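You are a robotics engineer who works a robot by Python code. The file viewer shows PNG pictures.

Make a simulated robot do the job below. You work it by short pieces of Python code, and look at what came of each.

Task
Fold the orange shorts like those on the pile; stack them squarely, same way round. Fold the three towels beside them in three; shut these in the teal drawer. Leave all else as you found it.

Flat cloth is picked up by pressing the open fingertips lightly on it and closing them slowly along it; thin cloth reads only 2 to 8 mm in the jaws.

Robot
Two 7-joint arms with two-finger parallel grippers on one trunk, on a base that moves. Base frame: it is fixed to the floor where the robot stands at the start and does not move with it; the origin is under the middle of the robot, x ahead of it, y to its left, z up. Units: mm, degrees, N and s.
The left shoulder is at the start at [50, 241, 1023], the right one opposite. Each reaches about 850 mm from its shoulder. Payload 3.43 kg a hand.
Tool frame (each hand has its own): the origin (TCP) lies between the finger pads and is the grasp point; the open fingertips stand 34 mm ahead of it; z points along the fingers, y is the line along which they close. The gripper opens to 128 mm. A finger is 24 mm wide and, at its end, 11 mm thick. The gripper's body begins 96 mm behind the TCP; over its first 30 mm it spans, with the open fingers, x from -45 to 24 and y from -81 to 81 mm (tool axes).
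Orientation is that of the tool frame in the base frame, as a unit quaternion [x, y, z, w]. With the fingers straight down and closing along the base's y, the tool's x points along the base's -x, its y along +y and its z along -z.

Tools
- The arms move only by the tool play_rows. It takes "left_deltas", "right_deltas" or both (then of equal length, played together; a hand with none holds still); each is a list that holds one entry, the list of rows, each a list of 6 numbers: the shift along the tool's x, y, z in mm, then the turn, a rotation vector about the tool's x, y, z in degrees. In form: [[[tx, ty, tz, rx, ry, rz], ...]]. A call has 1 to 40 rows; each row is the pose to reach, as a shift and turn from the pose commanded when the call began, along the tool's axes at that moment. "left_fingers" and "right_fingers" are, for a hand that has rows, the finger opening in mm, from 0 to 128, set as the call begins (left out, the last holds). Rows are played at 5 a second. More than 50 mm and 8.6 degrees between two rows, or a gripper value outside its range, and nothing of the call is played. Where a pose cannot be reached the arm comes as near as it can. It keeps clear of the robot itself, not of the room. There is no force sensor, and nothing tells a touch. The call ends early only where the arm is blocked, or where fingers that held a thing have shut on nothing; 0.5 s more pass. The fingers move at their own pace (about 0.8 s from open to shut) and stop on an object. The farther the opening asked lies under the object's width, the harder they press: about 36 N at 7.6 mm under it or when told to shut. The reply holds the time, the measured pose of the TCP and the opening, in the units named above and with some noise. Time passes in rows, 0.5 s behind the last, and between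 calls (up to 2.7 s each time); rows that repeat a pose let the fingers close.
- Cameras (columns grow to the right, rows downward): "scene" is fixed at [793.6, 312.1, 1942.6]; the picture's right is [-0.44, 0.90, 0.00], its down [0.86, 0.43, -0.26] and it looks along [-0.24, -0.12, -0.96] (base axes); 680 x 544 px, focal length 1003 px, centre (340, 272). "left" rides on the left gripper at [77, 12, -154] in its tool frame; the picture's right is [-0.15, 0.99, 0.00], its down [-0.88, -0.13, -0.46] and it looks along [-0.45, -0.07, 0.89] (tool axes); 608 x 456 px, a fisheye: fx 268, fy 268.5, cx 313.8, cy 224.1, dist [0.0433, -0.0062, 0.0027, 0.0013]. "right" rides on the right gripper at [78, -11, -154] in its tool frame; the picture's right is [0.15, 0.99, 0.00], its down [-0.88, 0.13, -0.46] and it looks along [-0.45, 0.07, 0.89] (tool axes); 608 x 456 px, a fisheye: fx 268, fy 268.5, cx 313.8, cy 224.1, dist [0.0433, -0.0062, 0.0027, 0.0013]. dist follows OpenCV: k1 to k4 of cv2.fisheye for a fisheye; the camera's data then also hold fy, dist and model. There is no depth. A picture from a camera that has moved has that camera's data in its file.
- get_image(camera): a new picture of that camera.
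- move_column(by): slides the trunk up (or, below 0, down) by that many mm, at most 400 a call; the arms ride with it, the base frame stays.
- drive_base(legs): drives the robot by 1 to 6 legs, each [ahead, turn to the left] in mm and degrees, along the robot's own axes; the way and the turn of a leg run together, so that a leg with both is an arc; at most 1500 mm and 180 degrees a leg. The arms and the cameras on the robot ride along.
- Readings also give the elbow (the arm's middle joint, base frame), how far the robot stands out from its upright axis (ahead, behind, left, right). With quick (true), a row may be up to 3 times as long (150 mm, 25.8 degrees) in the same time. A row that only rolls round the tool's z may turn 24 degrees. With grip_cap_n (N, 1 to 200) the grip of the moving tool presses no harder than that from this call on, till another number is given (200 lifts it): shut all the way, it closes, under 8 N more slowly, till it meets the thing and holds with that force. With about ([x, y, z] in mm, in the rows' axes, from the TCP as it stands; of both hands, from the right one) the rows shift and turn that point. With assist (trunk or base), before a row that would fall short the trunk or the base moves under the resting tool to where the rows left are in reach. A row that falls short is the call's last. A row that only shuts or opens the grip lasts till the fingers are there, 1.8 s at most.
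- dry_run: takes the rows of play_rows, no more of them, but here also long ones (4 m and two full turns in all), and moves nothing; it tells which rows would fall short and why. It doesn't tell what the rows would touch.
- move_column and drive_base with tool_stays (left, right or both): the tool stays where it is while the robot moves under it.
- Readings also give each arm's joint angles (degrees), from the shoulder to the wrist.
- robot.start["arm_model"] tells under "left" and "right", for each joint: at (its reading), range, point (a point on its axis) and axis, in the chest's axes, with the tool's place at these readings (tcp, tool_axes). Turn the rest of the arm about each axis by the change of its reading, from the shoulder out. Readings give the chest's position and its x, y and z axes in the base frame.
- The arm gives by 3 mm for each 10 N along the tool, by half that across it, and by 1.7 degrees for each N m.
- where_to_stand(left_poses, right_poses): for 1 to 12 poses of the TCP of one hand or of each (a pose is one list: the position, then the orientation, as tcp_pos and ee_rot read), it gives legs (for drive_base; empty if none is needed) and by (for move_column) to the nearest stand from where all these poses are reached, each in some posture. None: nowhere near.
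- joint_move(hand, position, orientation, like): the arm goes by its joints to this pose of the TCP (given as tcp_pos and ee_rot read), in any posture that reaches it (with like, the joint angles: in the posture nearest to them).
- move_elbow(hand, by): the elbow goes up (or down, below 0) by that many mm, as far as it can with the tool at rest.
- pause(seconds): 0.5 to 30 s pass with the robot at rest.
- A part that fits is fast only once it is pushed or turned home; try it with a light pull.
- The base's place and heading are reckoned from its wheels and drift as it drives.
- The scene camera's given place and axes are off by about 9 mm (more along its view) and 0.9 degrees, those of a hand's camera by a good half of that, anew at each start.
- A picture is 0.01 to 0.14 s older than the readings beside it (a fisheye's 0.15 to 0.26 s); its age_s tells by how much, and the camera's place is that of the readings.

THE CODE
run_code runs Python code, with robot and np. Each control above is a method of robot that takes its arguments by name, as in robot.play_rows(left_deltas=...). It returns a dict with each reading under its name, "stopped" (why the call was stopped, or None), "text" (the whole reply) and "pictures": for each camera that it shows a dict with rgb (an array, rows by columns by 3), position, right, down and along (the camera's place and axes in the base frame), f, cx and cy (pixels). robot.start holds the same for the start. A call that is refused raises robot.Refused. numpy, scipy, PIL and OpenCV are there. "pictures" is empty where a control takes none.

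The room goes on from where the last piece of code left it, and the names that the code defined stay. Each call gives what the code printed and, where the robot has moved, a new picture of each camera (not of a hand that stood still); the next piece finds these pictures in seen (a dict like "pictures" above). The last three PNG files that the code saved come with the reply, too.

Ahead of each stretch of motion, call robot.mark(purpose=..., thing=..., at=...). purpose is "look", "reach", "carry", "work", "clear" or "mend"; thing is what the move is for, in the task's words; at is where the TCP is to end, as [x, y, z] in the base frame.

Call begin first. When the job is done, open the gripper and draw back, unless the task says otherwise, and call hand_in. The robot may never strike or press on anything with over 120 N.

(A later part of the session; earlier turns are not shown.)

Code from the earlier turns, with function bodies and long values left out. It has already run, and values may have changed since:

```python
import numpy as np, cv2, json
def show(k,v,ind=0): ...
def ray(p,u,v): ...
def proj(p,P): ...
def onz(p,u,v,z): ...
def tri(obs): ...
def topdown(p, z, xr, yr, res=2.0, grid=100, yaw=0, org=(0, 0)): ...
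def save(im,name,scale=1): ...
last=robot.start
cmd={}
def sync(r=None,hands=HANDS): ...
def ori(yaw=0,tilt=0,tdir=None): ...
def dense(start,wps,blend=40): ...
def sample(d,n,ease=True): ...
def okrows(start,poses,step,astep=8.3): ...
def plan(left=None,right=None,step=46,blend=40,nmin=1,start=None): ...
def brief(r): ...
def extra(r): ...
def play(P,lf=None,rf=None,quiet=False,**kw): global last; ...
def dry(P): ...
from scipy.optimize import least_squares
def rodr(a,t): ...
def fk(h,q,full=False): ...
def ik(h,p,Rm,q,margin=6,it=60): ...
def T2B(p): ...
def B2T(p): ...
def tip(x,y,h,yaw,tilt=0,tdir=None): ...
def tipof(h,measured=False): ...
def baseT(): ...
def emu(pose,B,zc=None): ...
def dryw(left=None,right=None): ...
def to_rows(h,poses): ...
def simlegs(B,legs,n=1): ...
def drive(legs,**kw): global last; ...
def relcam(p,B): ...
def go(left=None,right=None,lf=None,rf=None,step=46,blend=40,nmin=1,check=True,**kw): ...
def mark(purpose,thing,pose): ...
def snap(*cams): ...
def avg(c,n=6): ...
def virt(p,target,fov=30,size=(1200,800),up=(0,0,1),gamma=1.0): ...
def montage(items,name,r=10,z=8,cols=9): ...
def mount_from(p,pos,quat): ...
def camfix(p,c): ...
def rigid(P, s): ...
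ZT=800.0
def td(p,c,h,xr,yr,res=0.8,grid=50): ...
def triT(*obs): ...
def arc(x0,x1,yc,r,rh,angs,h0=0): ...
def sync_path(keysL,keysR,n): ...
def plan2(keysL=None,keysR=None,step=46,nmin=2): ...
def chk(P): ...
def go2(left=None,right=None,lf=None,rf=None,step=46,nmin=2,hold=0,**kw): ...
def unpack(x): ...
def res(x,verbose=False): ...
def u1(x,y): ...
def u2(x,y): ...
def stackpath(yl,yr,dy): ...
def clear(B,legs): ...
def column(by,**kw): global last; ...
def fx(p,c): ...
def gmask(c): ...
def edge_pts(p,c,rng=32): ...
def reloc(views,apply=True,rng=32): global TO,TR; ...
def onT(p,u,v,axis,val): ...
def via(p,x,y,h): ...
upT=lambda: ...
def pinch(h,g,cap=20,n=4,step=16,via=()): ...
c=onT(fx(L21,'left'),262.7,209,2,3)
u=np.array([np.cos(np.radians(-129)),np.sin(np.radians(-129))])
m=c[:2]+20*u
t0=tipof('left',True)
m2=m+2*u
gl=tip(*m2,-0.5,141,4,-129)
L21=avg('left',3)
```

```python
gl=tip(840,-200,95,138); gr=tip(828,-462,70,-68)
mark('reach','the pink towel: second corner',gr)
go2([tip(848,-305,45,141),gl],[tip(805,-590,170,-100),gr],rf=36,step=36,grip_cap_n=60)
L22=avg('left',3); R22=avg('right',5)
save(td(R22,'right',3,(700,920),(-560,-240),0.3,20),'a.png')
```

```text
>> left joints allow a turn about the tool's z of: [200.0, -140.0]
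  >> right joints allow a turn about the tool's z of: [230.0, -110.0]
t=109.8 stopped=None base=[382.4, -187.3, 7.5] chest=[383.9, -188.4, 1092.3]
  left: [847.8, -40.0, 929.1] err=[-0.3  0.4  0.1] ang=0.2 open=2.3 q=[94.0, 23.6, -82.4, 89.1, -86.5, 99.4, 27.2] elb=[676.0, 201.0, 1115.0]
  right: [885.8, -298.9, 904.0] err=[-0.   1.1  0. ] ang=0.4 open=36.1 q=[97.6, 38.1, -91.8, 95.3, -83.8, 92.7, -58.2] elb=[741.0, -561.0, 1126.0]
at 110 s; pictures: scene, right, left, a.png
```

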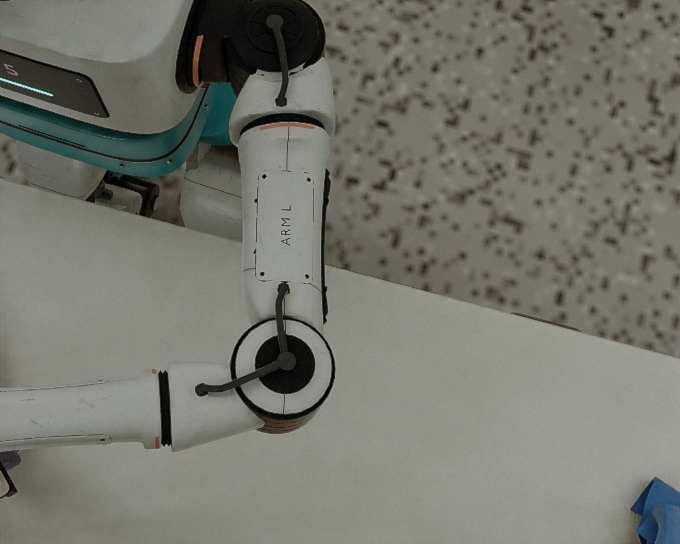

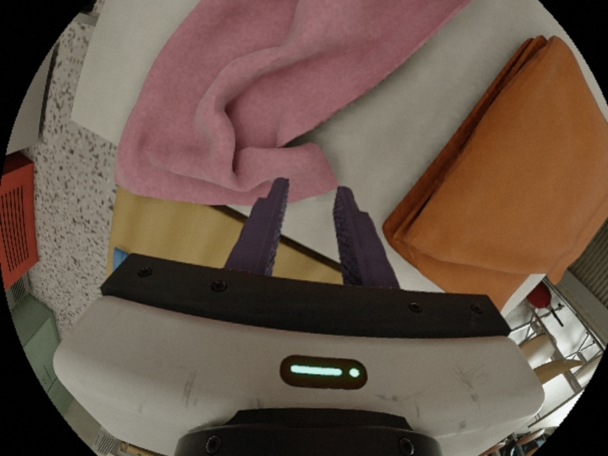

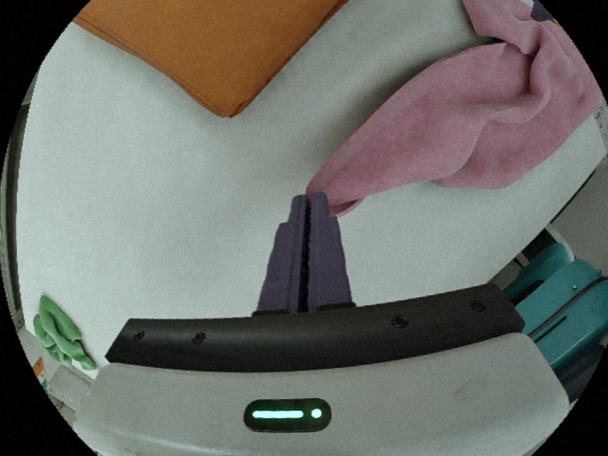

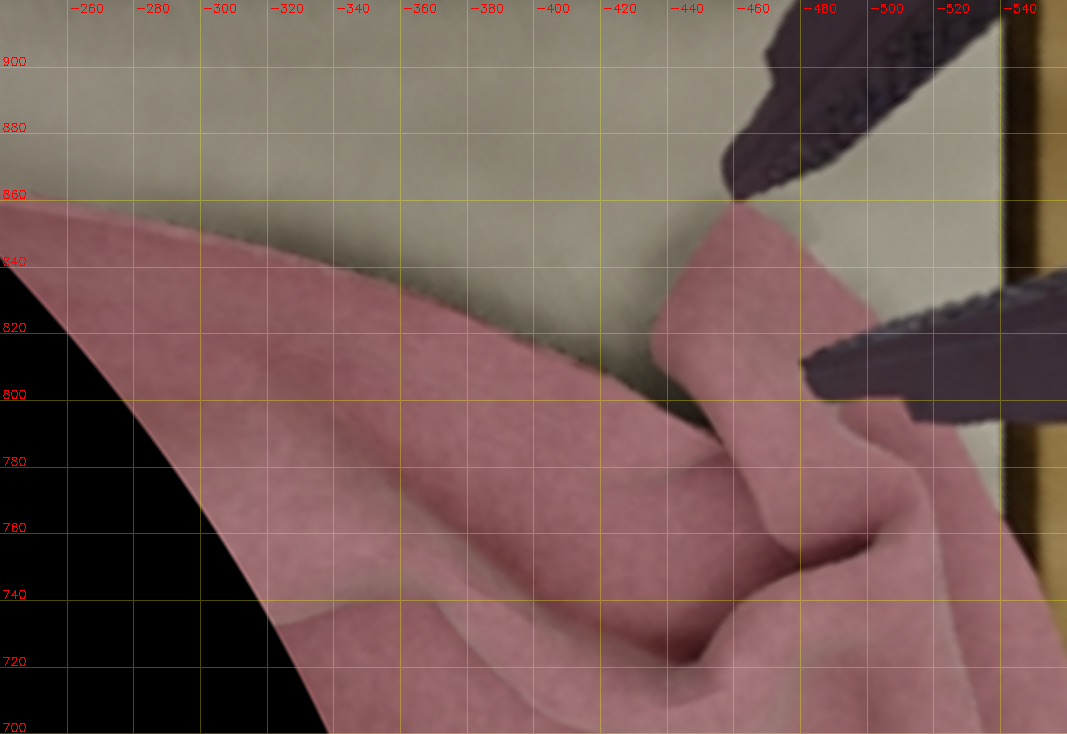

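```python
def corner_pose(h,c,az,bite=26,opening=36,hh=-0.5,lean=4,yaw=None):
    """c: corner tip, az: heading into the cloth"""
    u=np.array([np.cos(np.radians(az)),np.sin(np.radians(az))]); m=np.array(c[:2])+(bite-opening/2)*u
    return tip(*m,hh,az+270 if yaw is None else yaw,lean,az)
gr=corner_pose('right',(859.5,-461),-171,yaw=-81); print(B2T(gr[0]))
above=lambda g,d:(g[0]+[0,0,d],g[1])
mark('reach','the pink towel: second corner',gr)
pinch('right',gr,via=[above(gr,30)],step=20)
R23=avg('right',3)
save(R23['rgb'][100:290,190:430],'a.png',4)
```

```text
[ 853.9 -461.9  833.4]
  >> right joints allow a turn about the tool's z of: [220.0, -120.0]
press err [-0.4  0.5  2.4]
  >> right joints allow a turn about the tool's z of: [220.0, -120.0]
t=114.2 stopped=None base=[382.4, -187.2, 7.5] chest=[383.4, -188.4, 1092.3]
  left: [847.4, -40.3, 928.9] err=[-0.7  0.1 -0.1] ang=0.3 open=2.3 q=[94.0, 23.5, -82.4, 89.1, -86.5, 99.4, 27.2] elb=[676.0, 201.0, 1115.0]
  right: [910.7, -294.1, 836.6] err=[-0.6  0.8  3.2] ang=0.2 open=2.7 q=[90.8, 32.6, -95.0, 83.9, -86.4, 88.9, -51.3] elb=[755.0, -533.0, 1094.0]
at 114 s; pictures: scene, right, a.png
```

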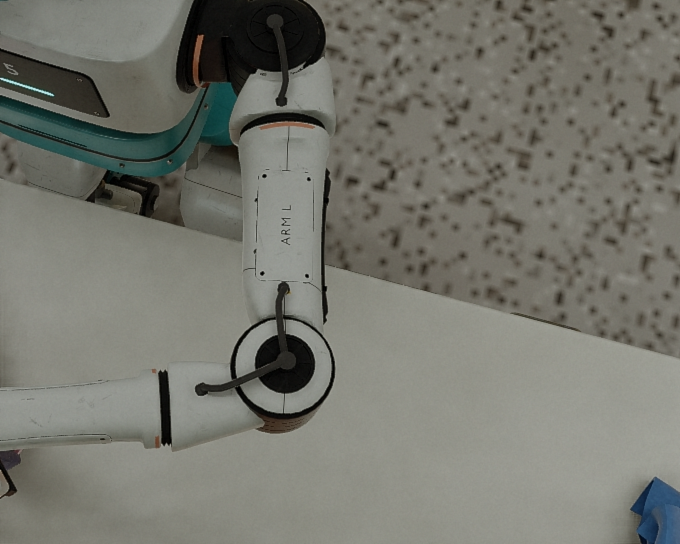

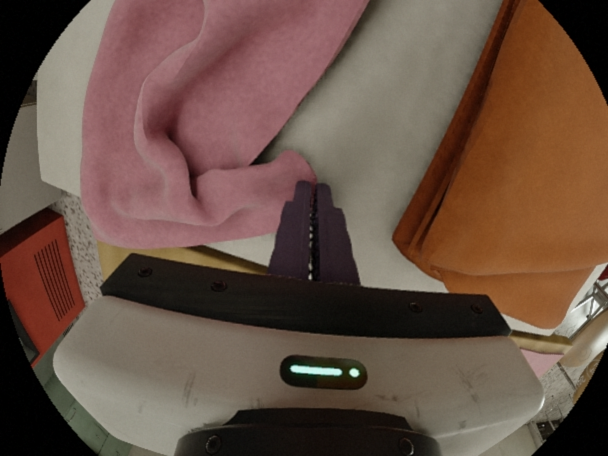

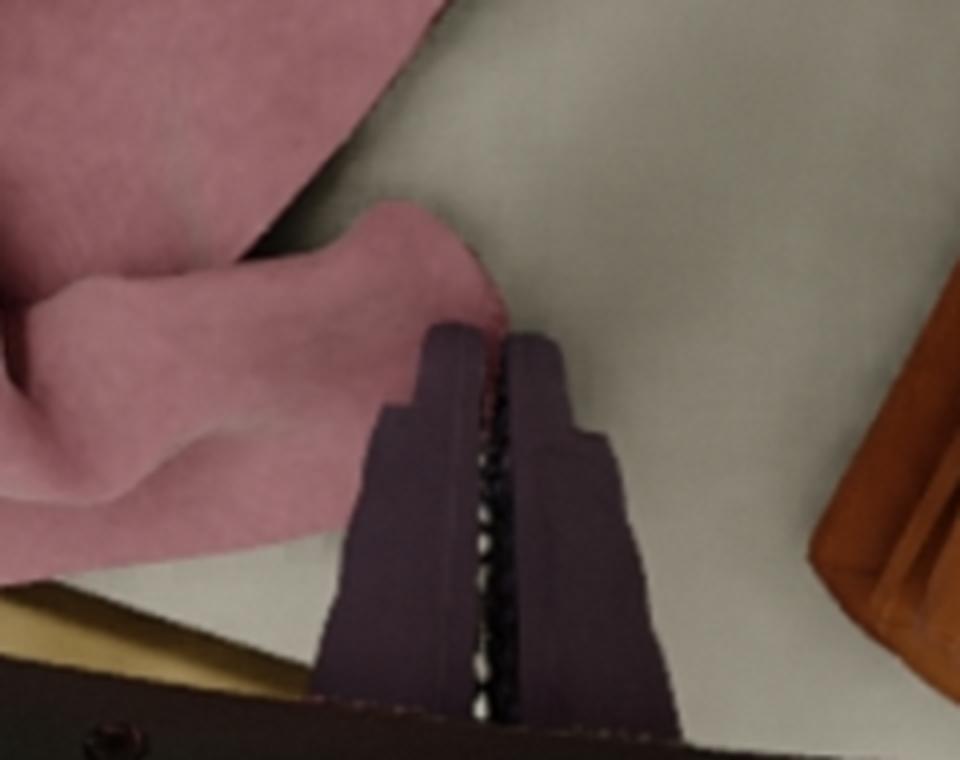

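```python
KL=[tip(825,-150,180,137,5,0),tip(760,0,340,135,20,0),tip(720,70,440,135,30,0)]
KR=[tip(840,-440,130,-95,3,0),tip(760,-335,340,-125,20,0),tip(720,-270,440,-135,30,0)]
mark('work','the pink towel: spread it',KL[-1])
go2(KL,KR,step=40,hold=3,grip_cap_n=60)
L24=avg('left',3); R24=avg('right',3)
save(L24['rgb'],'a.png',2); save(R24['rgb'],'b.png',2)
```

```text
>> left joints allow a turn about the tool's z of: [170.0, -170.0]
  >> right joints allow a turn about the tool's z of: [150.0, -70.0]
t=118.2 stopped=None base=[382.4, -187.2, 7.5] chest=[383.9, -188.5, 1093.3]
  left: [662.2, 199.6, 1269.4] err=[-0.3  0.8 -0. ] ang=0.2 open=2.2 q=[167.6, 61.8, -103.5, 99.4, -63.5, 115.3, -1.5] elb=[405.0, 324.0, 1252.0]
  right: [726.0, -134.9, 1269.1] err=[-0.8  0.2 -0.3] ang=0.1 open=2.5 q=[149.2, 10.3, -82.4, 82.7, -61.8, 103.5, 30.4] elb=[625.0, -435.0, 1360.0]
at 118 s; pictures: scene, right, left, a.png, b.png
```

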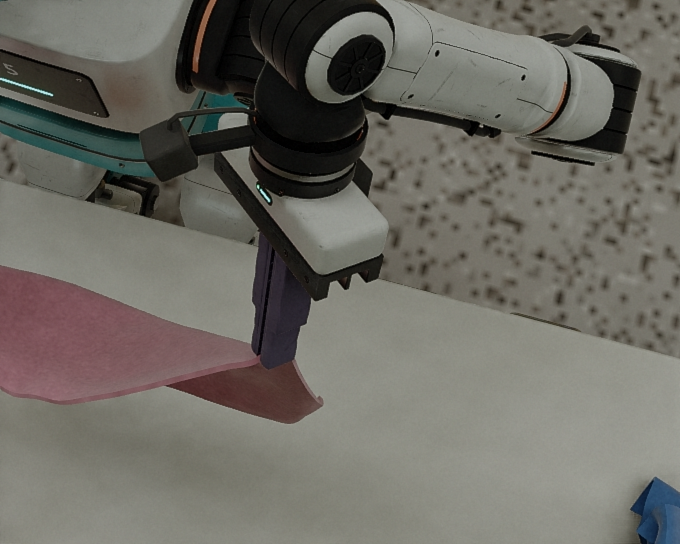

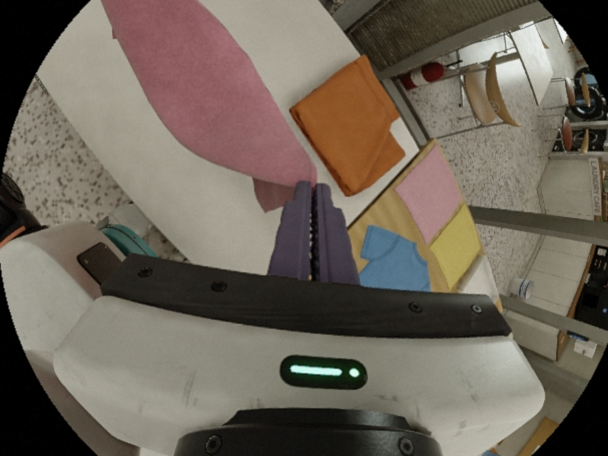

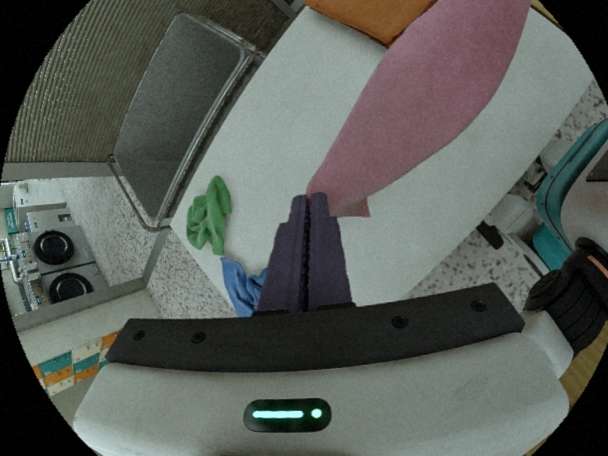

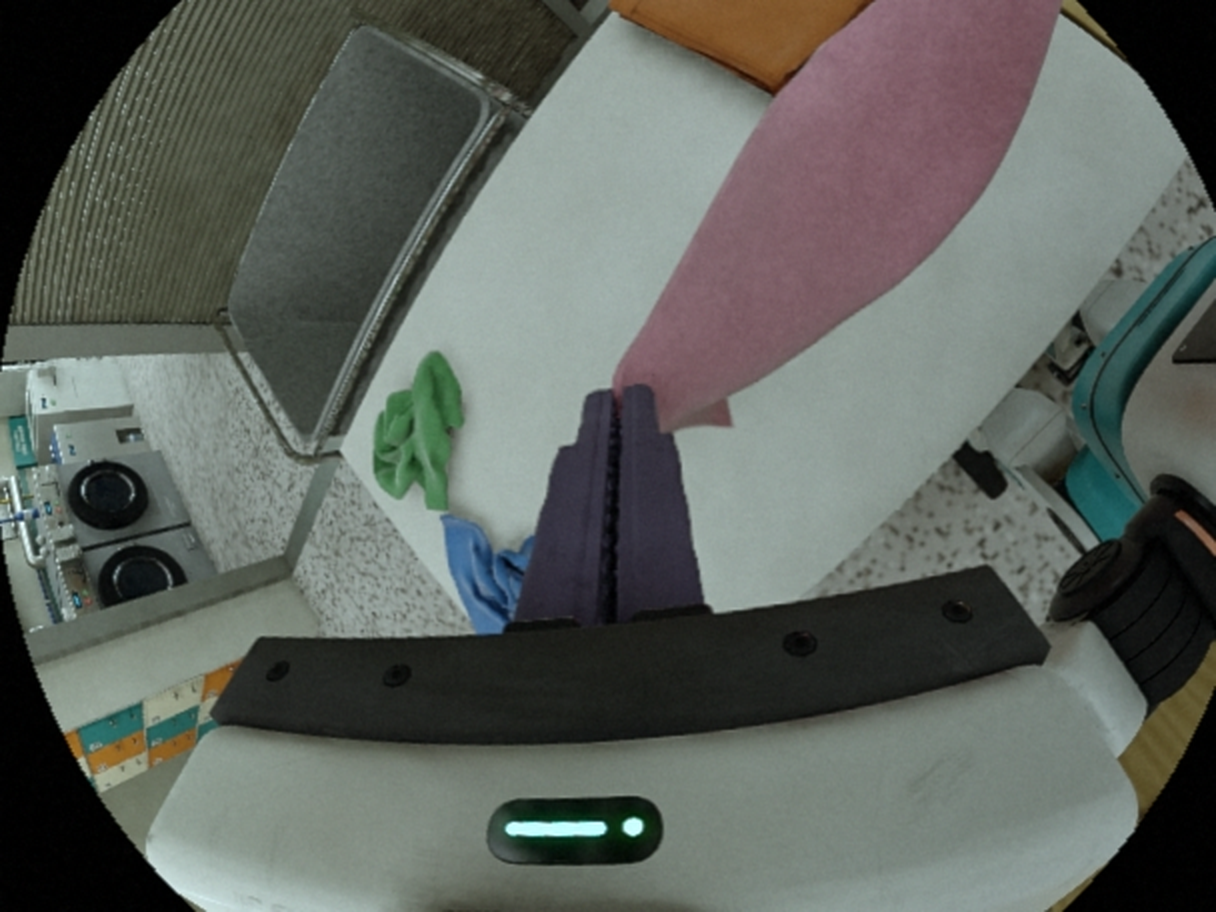

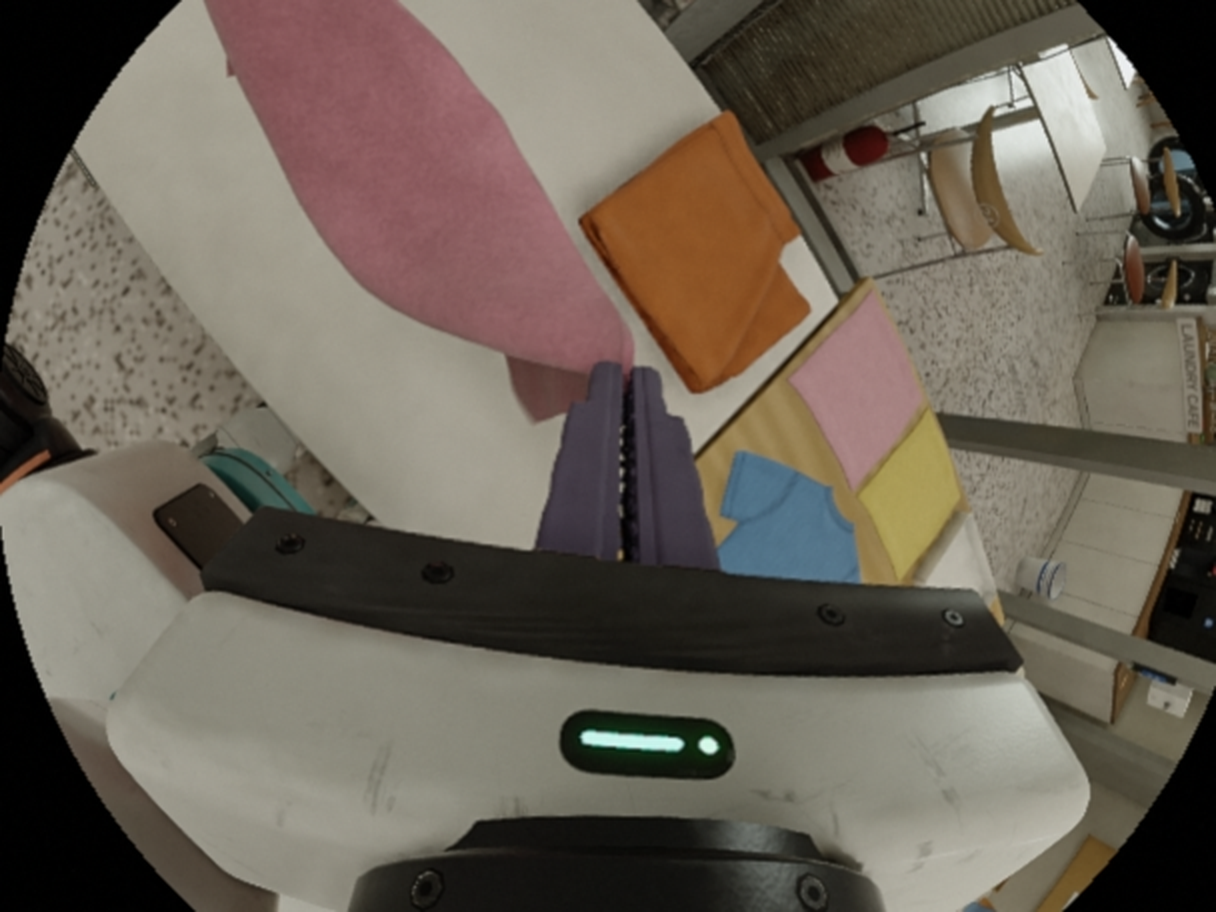

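```python
S24=avg('scene',3); l,r_,s_=fx(L24,'left'),fx(R24,'right'),fx(S24,'scene')
print('BL',triT((s_,322,404),(l,366,213),(r_,114.5,37)))
def curve3d(pa,A,pb,Bp):
    """points of polyline A (view a) matched to polyline B (view b) by least ray distance"""
    Bp=np.array(Bp,float); t=np.linspace(0,len(Bp)-1,40*len(Bp)); Bd=np.stack([np.interp(t,np.arange(len(Bp)),Bp[:,k]) for k in (0,1)],1)
    out=[]
    for a in A:
        e=[tri([(pa,*a),(pb,*b)]) for b in Bd]; i=int(np.argmin([x[1][0] for x in e])); out.append((B2T(e[i][0])-[0,0,ZT],e[i][1][0]))
    return out
sc_edge=[(230,364),(190,376),(150,388),(110,397),(67,403),(30,399),(2,388)]
l_edge=np.array([(620,365),(660,295),(700,230),(740,155),(775,95),(830,40),(872,2)])/2
r_edge=np.array([(632,335),(590,265),(545,190),(500,112),(450,55),(400,2)])/2
for x in curve3d(s_,sc_edge,l,l_edge): print(x)
print()
for x in curve3d(s_,sc_edge,r_,r_edge): print(x)
for h in (40,80,120,160): print(onT(r_,267,211,2,h))
```

```text
BL (array([712.3, 106.8, 168.9]), [2.1, 4.0, 2.5])
(array([736.2,  48.4, 435.1]), 0.1)
(array([749.4,  19. , 412.5]), 0.0)
(array([763.4, -11.8, 389.2]), 0.1)
(array([776.5, -43.3, 372. ]), 0.1)
(array([788.7, -78.6, 356.6]), 0.0)
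(array([ 792.8, -111.3,  346.8]), 0.2)
(array([ 790.4, -135.3,  348.2]), 0.0)

(array([759.6,   3.7, 334.4]), 48.6)
(array([767. , -13. , 342.2]), 32.6)
(array([773.9, -29.5, 352.8]), 17.2)
(array([778.8, -46.3, 367.5]), 3.2)
(array([788.6, -78.8, 355.7]), 0.1)
(array([ 793. , -110.9,  347.8]), 0.1)
(array([ 790.7, -133.6,  352.9]), 0.0)
[ 737.3 -346.2   40. ]
[ 732.  -337.1   80. ]
[ 726.7 -327.9  120. ]
[ 721.4 -318.8  160. ]
at 121 s; pictures: none, as the robot has not moved
```

```python
c0=0; BA=(290,-200,22); BB=(290,-200,48)
E=lambda ps,B:[emu(p,B) for p in ps]
# lay down
Lw=E([tip(600,c0+205,340,120,0),tip(560,c0+205,285,120),tip(700,c0+205,140,130,5,0),tip(842,c0+208,8,135,12,20),tip(760,c0+150,120,170),tip(600,c0-150,90,200),tip(575,c0-212,0,200),tip(575,c0-70,130,180),tip(575,c0+62,10,170)],BA)
Rw=E([tip(600,c0-205,340,-120,0),tip(560,c0-205,285,-120),tip(700,c0-205,140,-130),tip(842,c0-208,8,-135),tip(842,c0-208,8,-135),tip(842,c0-208,8,-135),tip(842,c0-208,8,-135),tip(842,c0-70,130,-160,8,20),tip(842,c0+62,10,-180,15,20)],BA)
print('lay+flap1'); r=dryw(Lw,Rw)
Lw2=E([tip(575,c0+212,60,180),tip(575,c0+212,0,180),tip(575,c0+70,130,180),tip(575,c0-62,14,180),tip(575,c0-120,14,180),tip(580,c0,10,180)],BB)
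Rw2=E([tip(842,c0+212,60,-180,15,0),tip(842,c0+212,0,-180,15,0),tip(842,c0+70,130,-180,8,0),tip(842,c0-62,14,-180),tip(842,c0-120,14,-180),tip(835,c0,10,-180)],BB)
print('flap2'); r=dryw(Lw+Lw2,Rw+Rw2)
```

```text
lay+flap1
left hand would fall short: row 7 (row 7: the arm would meet the robot's body; short by 11.0 mm and 0.0 degrees; another posture of the arm reaches the last pose; with assist the robot looks for a place from which the rows are in reach)
flap2
left hand would fall short: row 7 (row 7: the arm would meet the robot's body; short by 11.0 mm and 0.0 degrees; another posture of the arm reaches the last pose; with assist the robot looks for a place from which the rows are in reach)
at 121 s; pictures: scene
```

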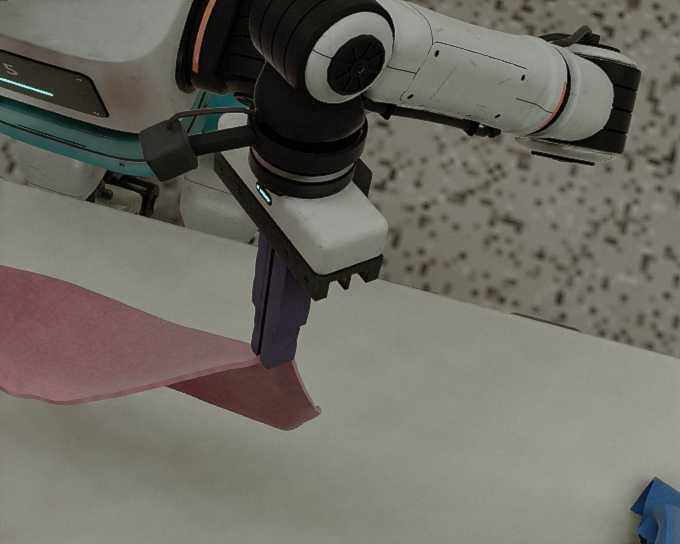

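```python
c0=20; BA=(290,-200,16); BB=(290,-200,50); BC=(290,-200,62)
Lw=E([tip(600,c0+205,340,120,0),tip(565,c0+205,285,120),tip(700,c0+205,140,130,5,0),tip(850,c0+208,8,135,15,20),tip(760,c0+150,120,170),tip(600,c0-150,90,200),tip(583,c0-215,0,200),tip(583,c0-70,130,180),tip(583,c0+62,10,170),tip(583,c0+120,10,170)],BA)
Rw=E([tip(600,c0-205,340,-120,0),tip(565,c0-205,285,-120),tip(700,c0-205,140,-130),tip(850,c0-208,8,-135),tip(850,c0-208,8,-135),tip(850,c0-208,8,-135),tip(850,c0-208,8,-135),tip(850,c0-70,130,-160,12,30),tip(850,c0+62,10,-180,22,40),tip(850,c0+100,15,-180,26,45)],BA)
Lw2=E([tip(583,c0+212,60,180),tip(583,c0+212,0,180),tip(583,c0+70,130,180),tip(583,c0-62,14,180),tip(583,c0-120,14,180),tip(585,c0,10,180)],BB)
Rw2=E([tip(850,c0+212,60,-180,22,0),tip(850,c0+212,0,-180,22,0),tip(850,c0+70,130,-180,8,0),tip(850,c0-62,14,-180),tip(850,c0-120,14,-180),tip(840,c0,10,-180)],BB)
Lw3=E([tip(500,200,100,225),tip(430,420,50,265),tip(430,420,-130,270,5,80)],BC); Rw3=E([tip(700,60,100,-135),tip(430,165,50,-95),tip(430,165,-130,-90)],BC)
r=dryw(Lw+Lw2+Lw3,Rw+Rw2+Rw3)
B0=baseT()
s=least_squares(lambda v:simlegs(B0,[(v[0],v[1]),(25,v[2])])[-1]-BA,[-100,-60,80]); legs=[(s.x[0],s.x[1]),(25,s.x[2])]
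print(B0,legs,clear(B0,legs))
```

```text
left hand would fall short: row 15 (row 15: the arm would meet the robot's body; short by 25.0 mm and 0.0 degrees; another posture of the arm reaches the last pose; with assist the robot looks for a place from which the rows are in reach)
[ 355.  -256.    -3.4] [(np.float64(-114.9055948952737), np.float64(-69.65790757742941)), (25, np.float64(89.06135394221634))] (array([ 290., -200.,   16.]), 496, 46)
at 121 s; pictures: scene
```

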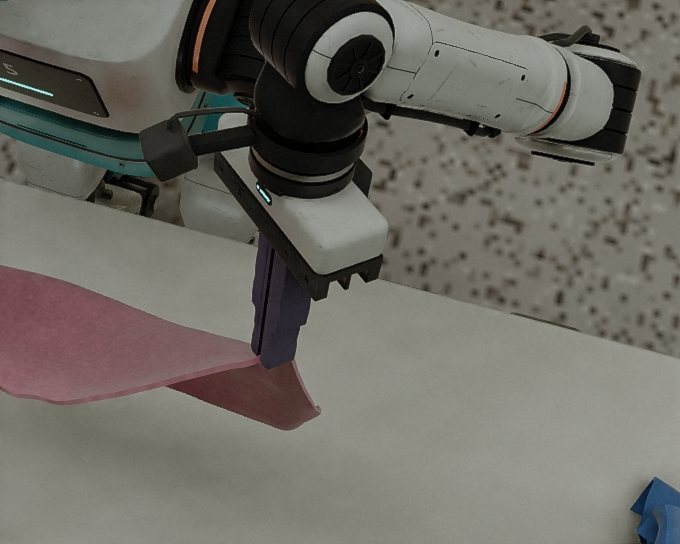

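```python
mark('carry','the pink towel: to the clear middle of the table',T2B([620,20,1240]))
drive(legs)
V25=snap()
reloc([('left',V25['left']),('right',V25['right'])],rng=40); reloc([('left',V25['left']),('right',V25['right'])],rng=20); print(baseT(),tipof('left'),tipof('right'))
```

```text
t=128.0 stopped=None base=[304.4, -148.9, 29.3] chest=[308.2, -146.3, 1093.3]
  left: [424.6, 316.7, 1268.8] err=[0. 0. 0.] ang=0.0 open=2.1 q=[167.3, 61.7, -103.2, 99.7, -63.8, 115.4, -1.2] elb=[140.0, 338.0, 1252.0]
  right: [606.5, 29.4, 1269.0] err=[0. 0. 0.] ang=0.0 open=2.3 q=[149.2, 10.4, -82.3, 82.8, -61.9, 103.4, 30.3] elb=[623.0, -288.0, 1359.0]
baseT [ 285.6 -203.7   18.4]
reloc [-17.38  -2.36  11.1 ] change [-2.78  0.57  0.2 ] {'x0': (44, -0.7), 'x1': (42, 3.7), 'y0': (2, 10.5), 'y1': (34, -0.5)}
reloc [-17.47  -3.13  11.15] change [-0.09 -0.76  0.05] {'x0': (56, -0.6), 'x1': (45, 3.8), 'y0': (2, 10.1), 'y1': (38, -0.3)}
[ 287.6 -205.3   18.1] [511.4 234.5 439.4] [634.3 -82.5 439.6]
at 128 s; pictures: scene, right, left
```

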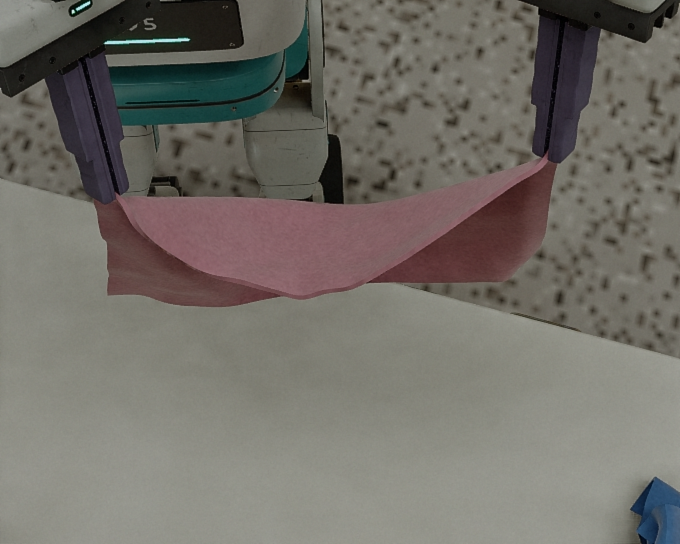

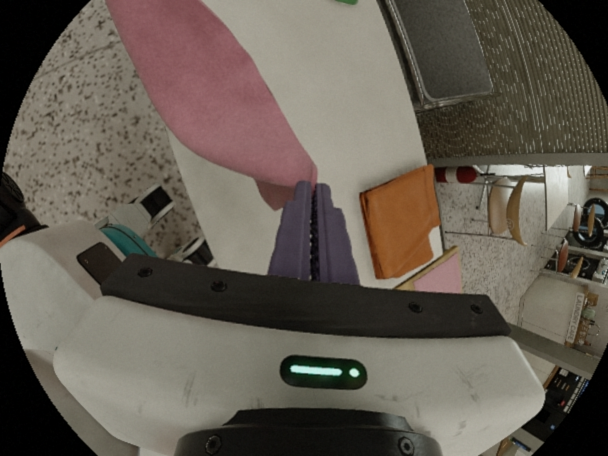

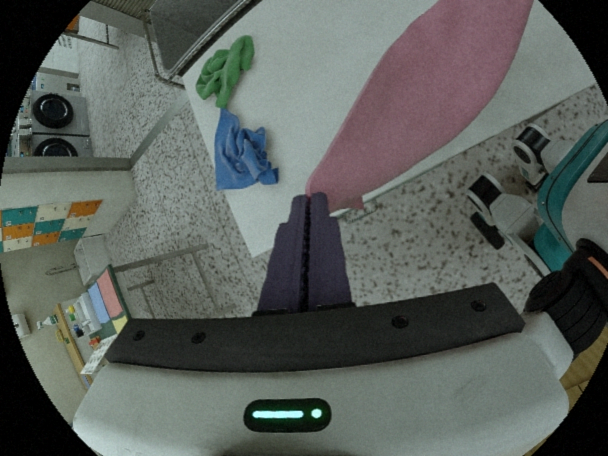

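```python
gl=tip(565,c0+202,320,108); gr=tip(565,c0-202,320,-108)
mark('work','the pink towel: spread it',gl)
go2([gl],[gr],step=34,hold=4)
V26=snap()
save(V26['scene']['rgb'][60:400],'a.png',2)
```

```text
>> left joints allow a turn about the tool's z of: [120.0, -230.0]
  >> right joints allow a turn about the tool's z of: [160.0, -50.0]
t=130.9 stopped=None base=[304.4, -148.9, 29.3] chest=[308.1, -146.3, 1092.9]
  left: [493.1, 323.9, 1154.4] err=[-0.8 -0.   0.4] ang=0.1 open=2.1 q=[146.1, 52.1, -111.6, 89.9, -56.1, 113.9, -51.6] elb=[224.0, 351.0, 1259.0]
  right: [571.6, -72.2, 1154.0] err=[-0.5  0.2  0. ] ang=0.2 open=2.3 q=[135.6, 24.6, -80.2, 103.9, -41.3, 104.0, 35.7] elb=[698.9, -331.0, 1302.0]
at 131 s; pictures: scene, right, left, a.png
```

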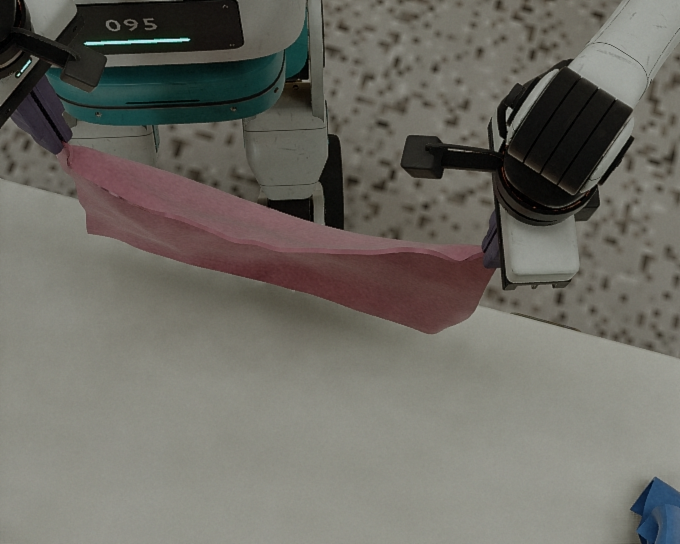

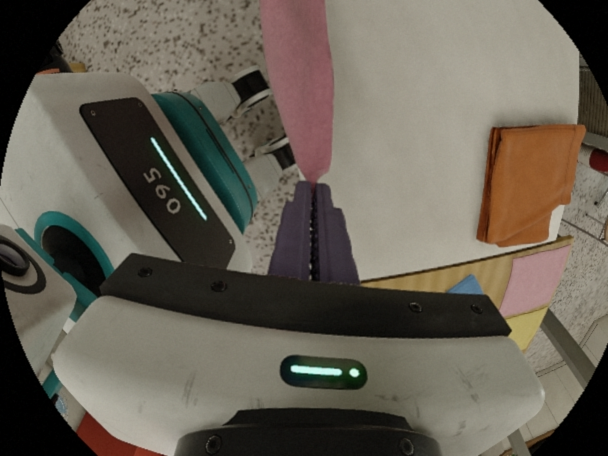

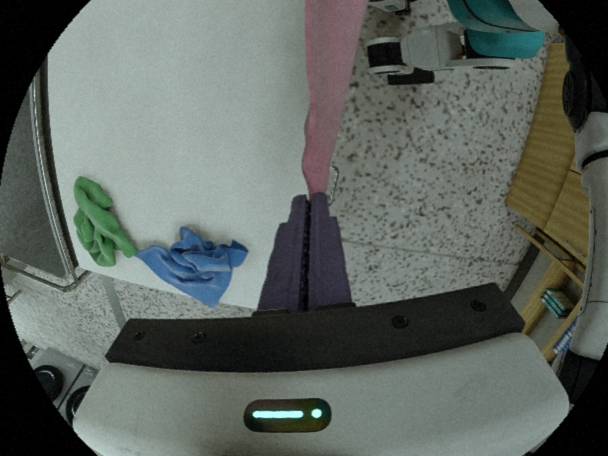

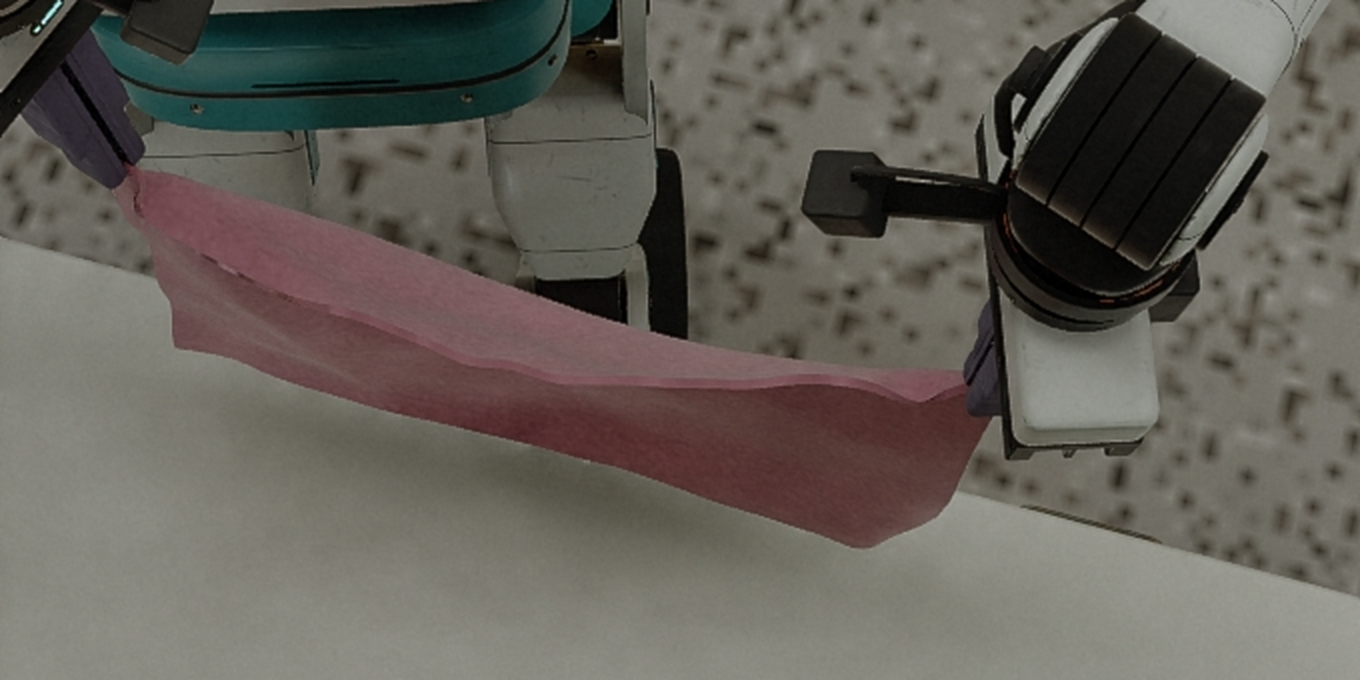

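```python
ks=[(556,298,0,108),(590,255,0.1,111),(700,150,0.5,122),(800,58,0.85,131),(852,9,1,135)]
KL=[tip(x,c0+204+4*f,h,y,16*f,20) for x,h,f,y in ks]; KR=[tip(x,c0-204-4*f,h,-y,0) for x,h,f,y in ks]
mark('work','the pink towel: lay it flat',KL[-1])
go2(KL,KR,step=28)
V27=snap()
save(td(V27['scene'],'scene',2,(500,950),(-300,320),0.5),'a.png')
```

```text
>> left joints allow a turn about the tool's z of: [140.0, -210.0]
  >> right joints allow a turn about the tool's z of: [150.0, -190.0]
t=135.6 stopped=None base=[304.4, -148.9, 29.3] chest=[308.0, -146.4, 1093.2]
  left: [765.9, 381.5, 841.8] err=[-0.4  1.   0.1] ang=0.3 open=2.1 q=[101.8, 26.4, -119.3, 61.8, -78.0, 61.2, -29.8] elb=[419.0, 333.0, 1142.0]
  right: [854.9, -22.1, 842.8] err=[ 0.1  0.7 -0.2] ang=0.3 open=2.3 q=[99.7, 27.9, -108.0, 79.6, -79.1, 78.5, 22.1] elb=[777.0, -307.0, 1135.0]
at 136 s; pictures: scene, right, left, a.png
```

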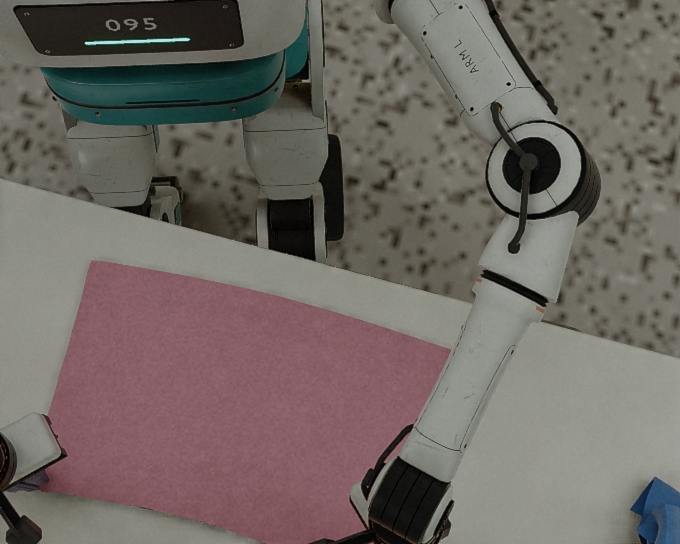

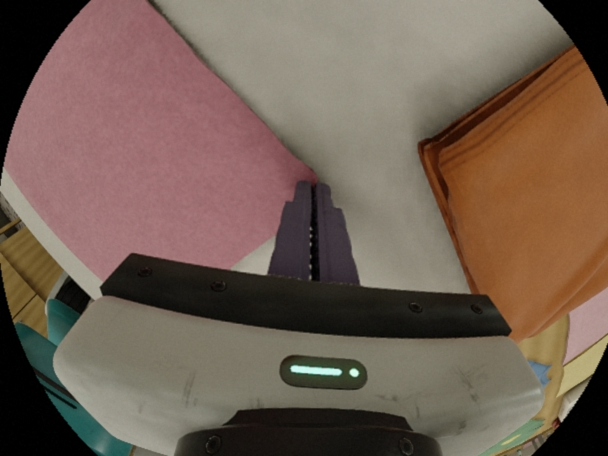

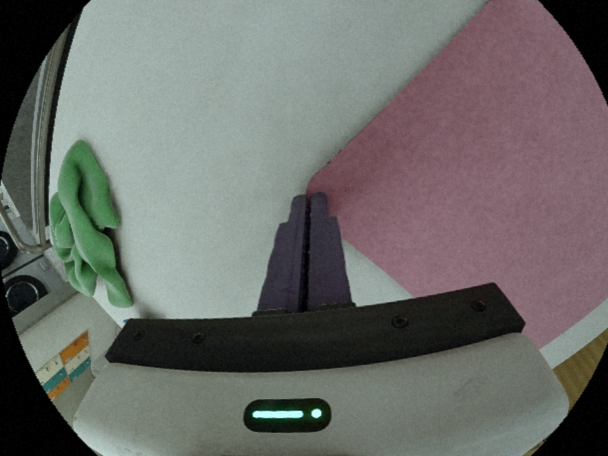

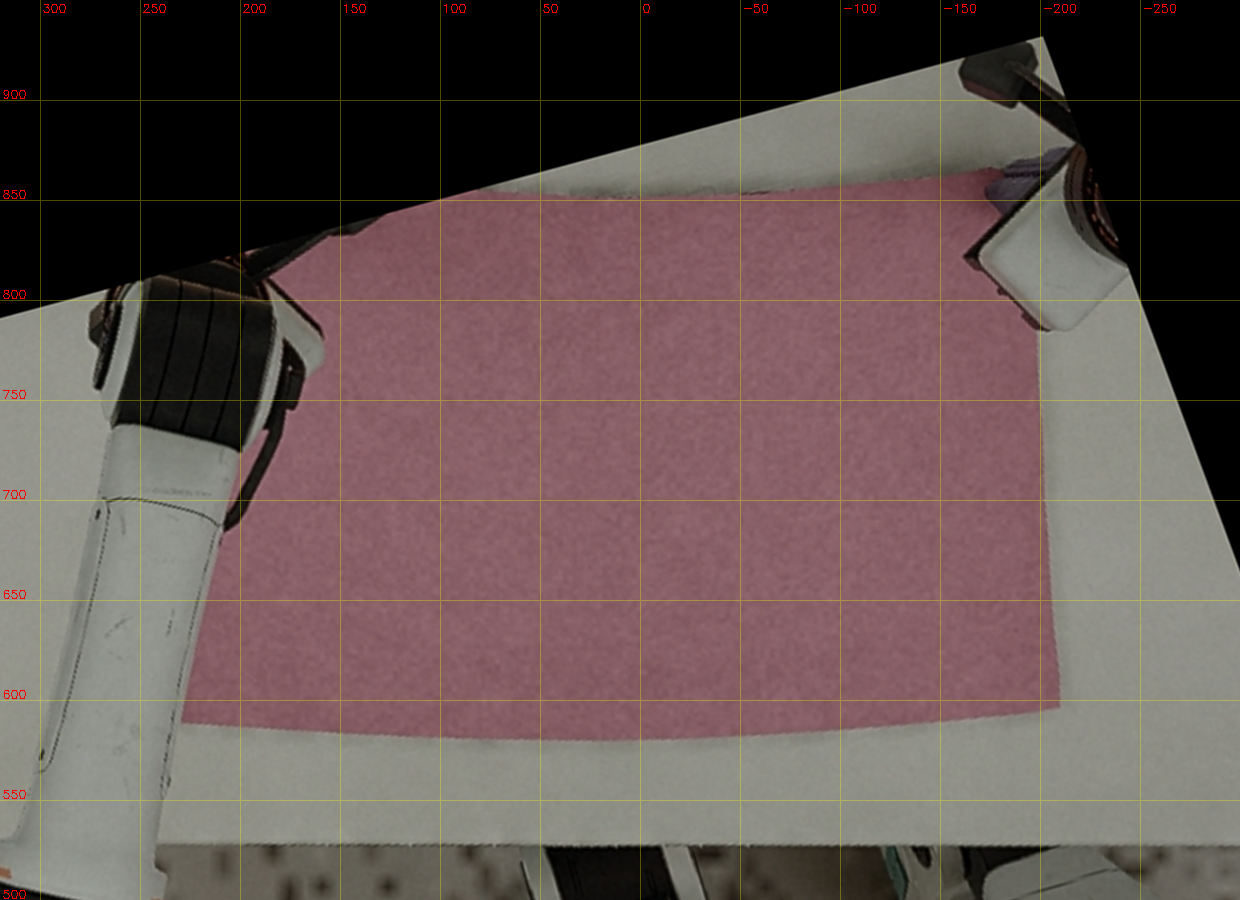

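```python
near=corner_pose('left',(596,-209),46,bite=25,yaw=136)
KL=[tip(848,c0+212,40,135,16,20),tip(720,20,110,136,8,20),above(near,40)]
r=dryw(KL+[near,tip(607,-65,135,180),tip(607,68,12,224)],[cmd['right']]*4+[tip(852,-60,135,-180,10,30),tip(852,69,12,-224,20,40)])
assert 'every row is in reach' in r['text']
mark('reach','the pink towel: near right corner',near)
play({'left':[cmd['left']]*2},lf=36,quiet=True)
go2(KL,step=44,quiet=True)
pinch('left',near)
V28=snap()
save(V28['left']['rgb'][110:300,190:430],'a.png',3)
save(td(V28['scene'],'scene',2,(500,950),(-300,320),0.5),'b.png')
```

```text
every row is in reach
  >> left joints allow a turn about the tool's z of: [140.0, -210.0]
  >> left joints allow a turn about the tool's z of: [210.0, -40.0]
  >> left joints allow a turn about the tool's z of: [210.0, -20.0]
press err [-1.1  0.6  2.8]
  >> left joints allow a turn about the tool's z of: [210.0, -20.0]
t=144.8 stopped=None base=[304.4, -148.8, 29.3] chest=[307.7, -146.3, 1093.4]
  left: [612.0, -86.9, 836.8] err=[1.8 2.1 3.4] ang=0.6 open=3.6 q=[117.5, -13.5, -113.0, 101.9, -69.8, 61.0, 42.8] elb=[511.0, 140.0, 1224.0]
  right: [853.6, -22.1, 843.1] err=[-1.2  0.7  0.1] ang=0.3 open=2.3 q=[99.6, 27.9, -107.9, 79.5, -78.8, 78.6, 22.1] elb=[777.0, -307.0, 1135.0]
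at 145 s; pictures: scene, left, a.png, b.png
```

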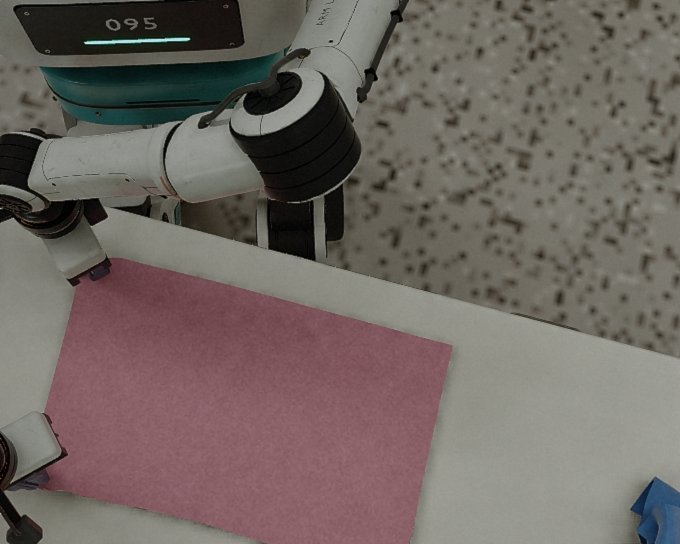

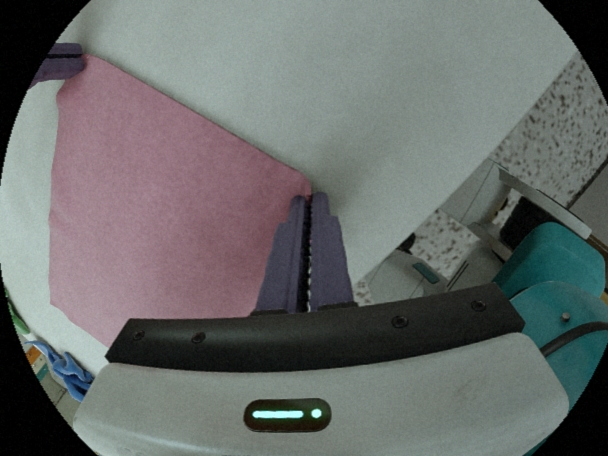

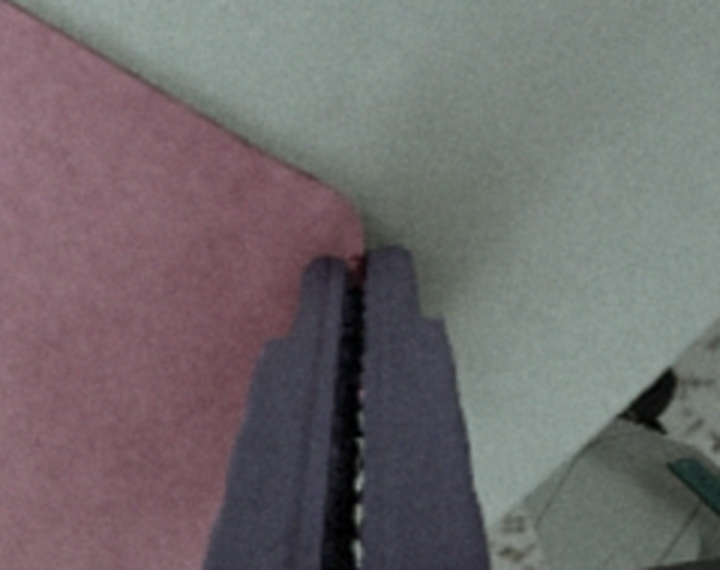

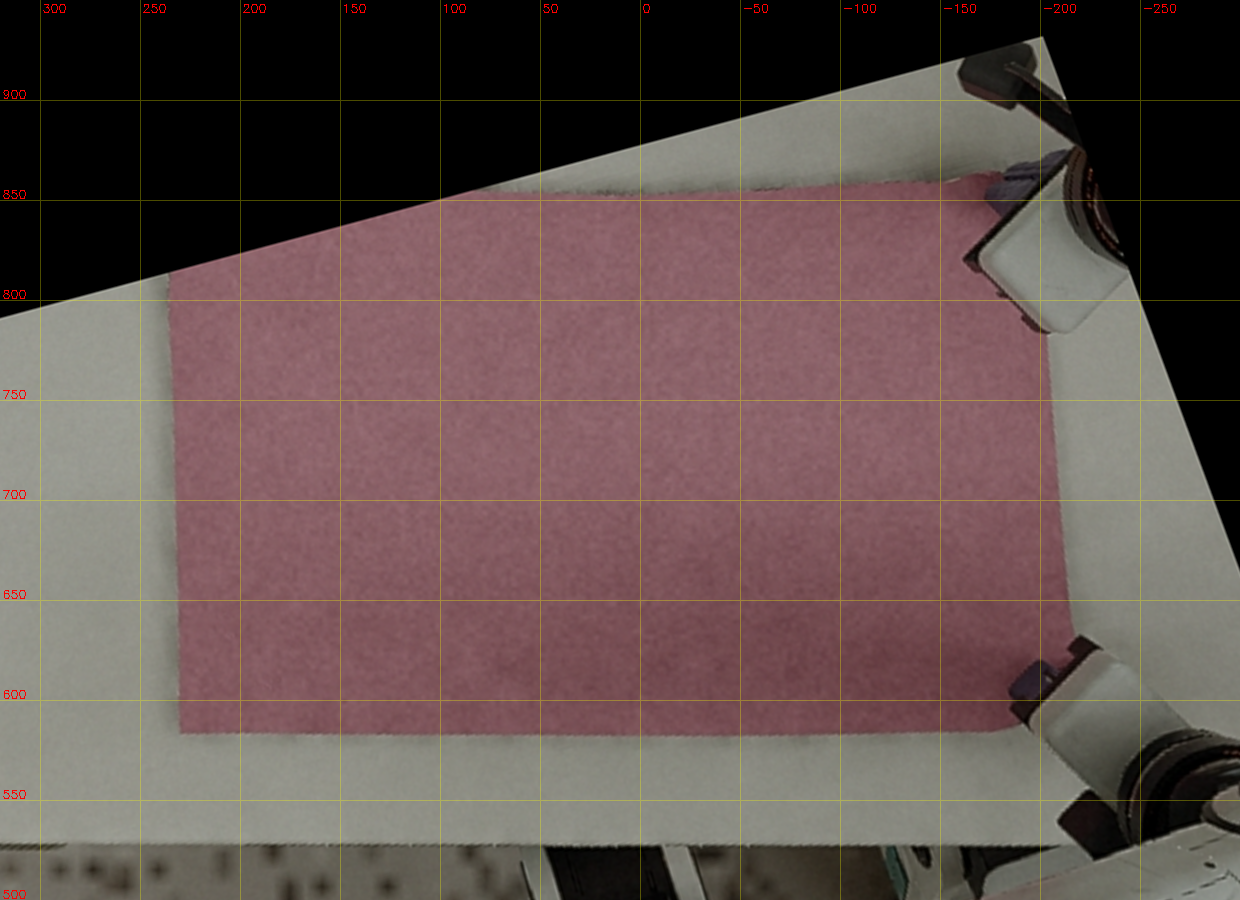

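```python
def flap(hn,hf,n0,n1,f0,f1,yn,yf,tn=(0,0),tf=(0,0),hend=9,k=0.88,angs=(35,65,90,115,145)):
    """key poses of a fold: points go from n0,f0 to n1,f1 on arcs; yn,yf yaw ranges; tn,tf (tilt,heading) at the end"""
    out={}
    for h,p0,p1,y,t in ((hn,n0,n1,yn,tn),(hf,f0,f1,yf,tf)):
        p0,p1=np.array(p0,float),np.array(p1,float); r=np.linalg.norm(p1-p0)/2; K=[]
        for a in list(angs)+[180]:
            f=(1-np.cos(np.radians(a)))/2; p=p0+(p1-p0)*f; g=a/180
            tt=t(g) if callable(t) else (t[0]*g,t[1])
            K.append(tip(p[0],p[1],max(k*r*np.sin(np.radians(a))+hend*g+3*(1-g),hend*g),y[0]+(y[1]-y[0])*g,*tt))
        out[h]=K
    return out
K=flap('left','right',(601,-204),(601,56),(852,-188),(841,59),(136,224),(-135,-224),(12,-45),(13,42),hend=10)
mark('work','the pink towel: first third',K['left'][-1])
go2(K['left'],K['right'],step=30,grip_cap_n=60)
V29=snap()
save(td(V29['scene'],'scene',6,(500,950),(-300,320),0.5),'a.png')
```

```text
>> left joints allow a turn about the tool's z of: [270.0, -70.0]
  >> right joints allow a turn about the tool's z of: [60.0, -280.0]
t=148.5 stopped=None base=[304.4, -148.9, 29.3] chest=[307.9, -146.5, 1093.4]
  left: [554.0, 172.8, 843.6] err=[-1.5  0.8  0.3] ang=0.3 open=3.0 q=[117.0, 48.7, -124.7, 128.3, -86.6, 57.1, 99.8] elb=[298.0, 379.0, 1182.0]
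  right: [791.1, 211.7, 844.3] err=[-0.6  0.4  1.2] ang=0.4 open=2.3 q=[97.1, -10.1, -111.6, 45.5, -75.6, 67.5, 116.1] elb=[696.0, -122.0, 1123.0]
at 148 s; pictures: scene, right, left, a.png
```

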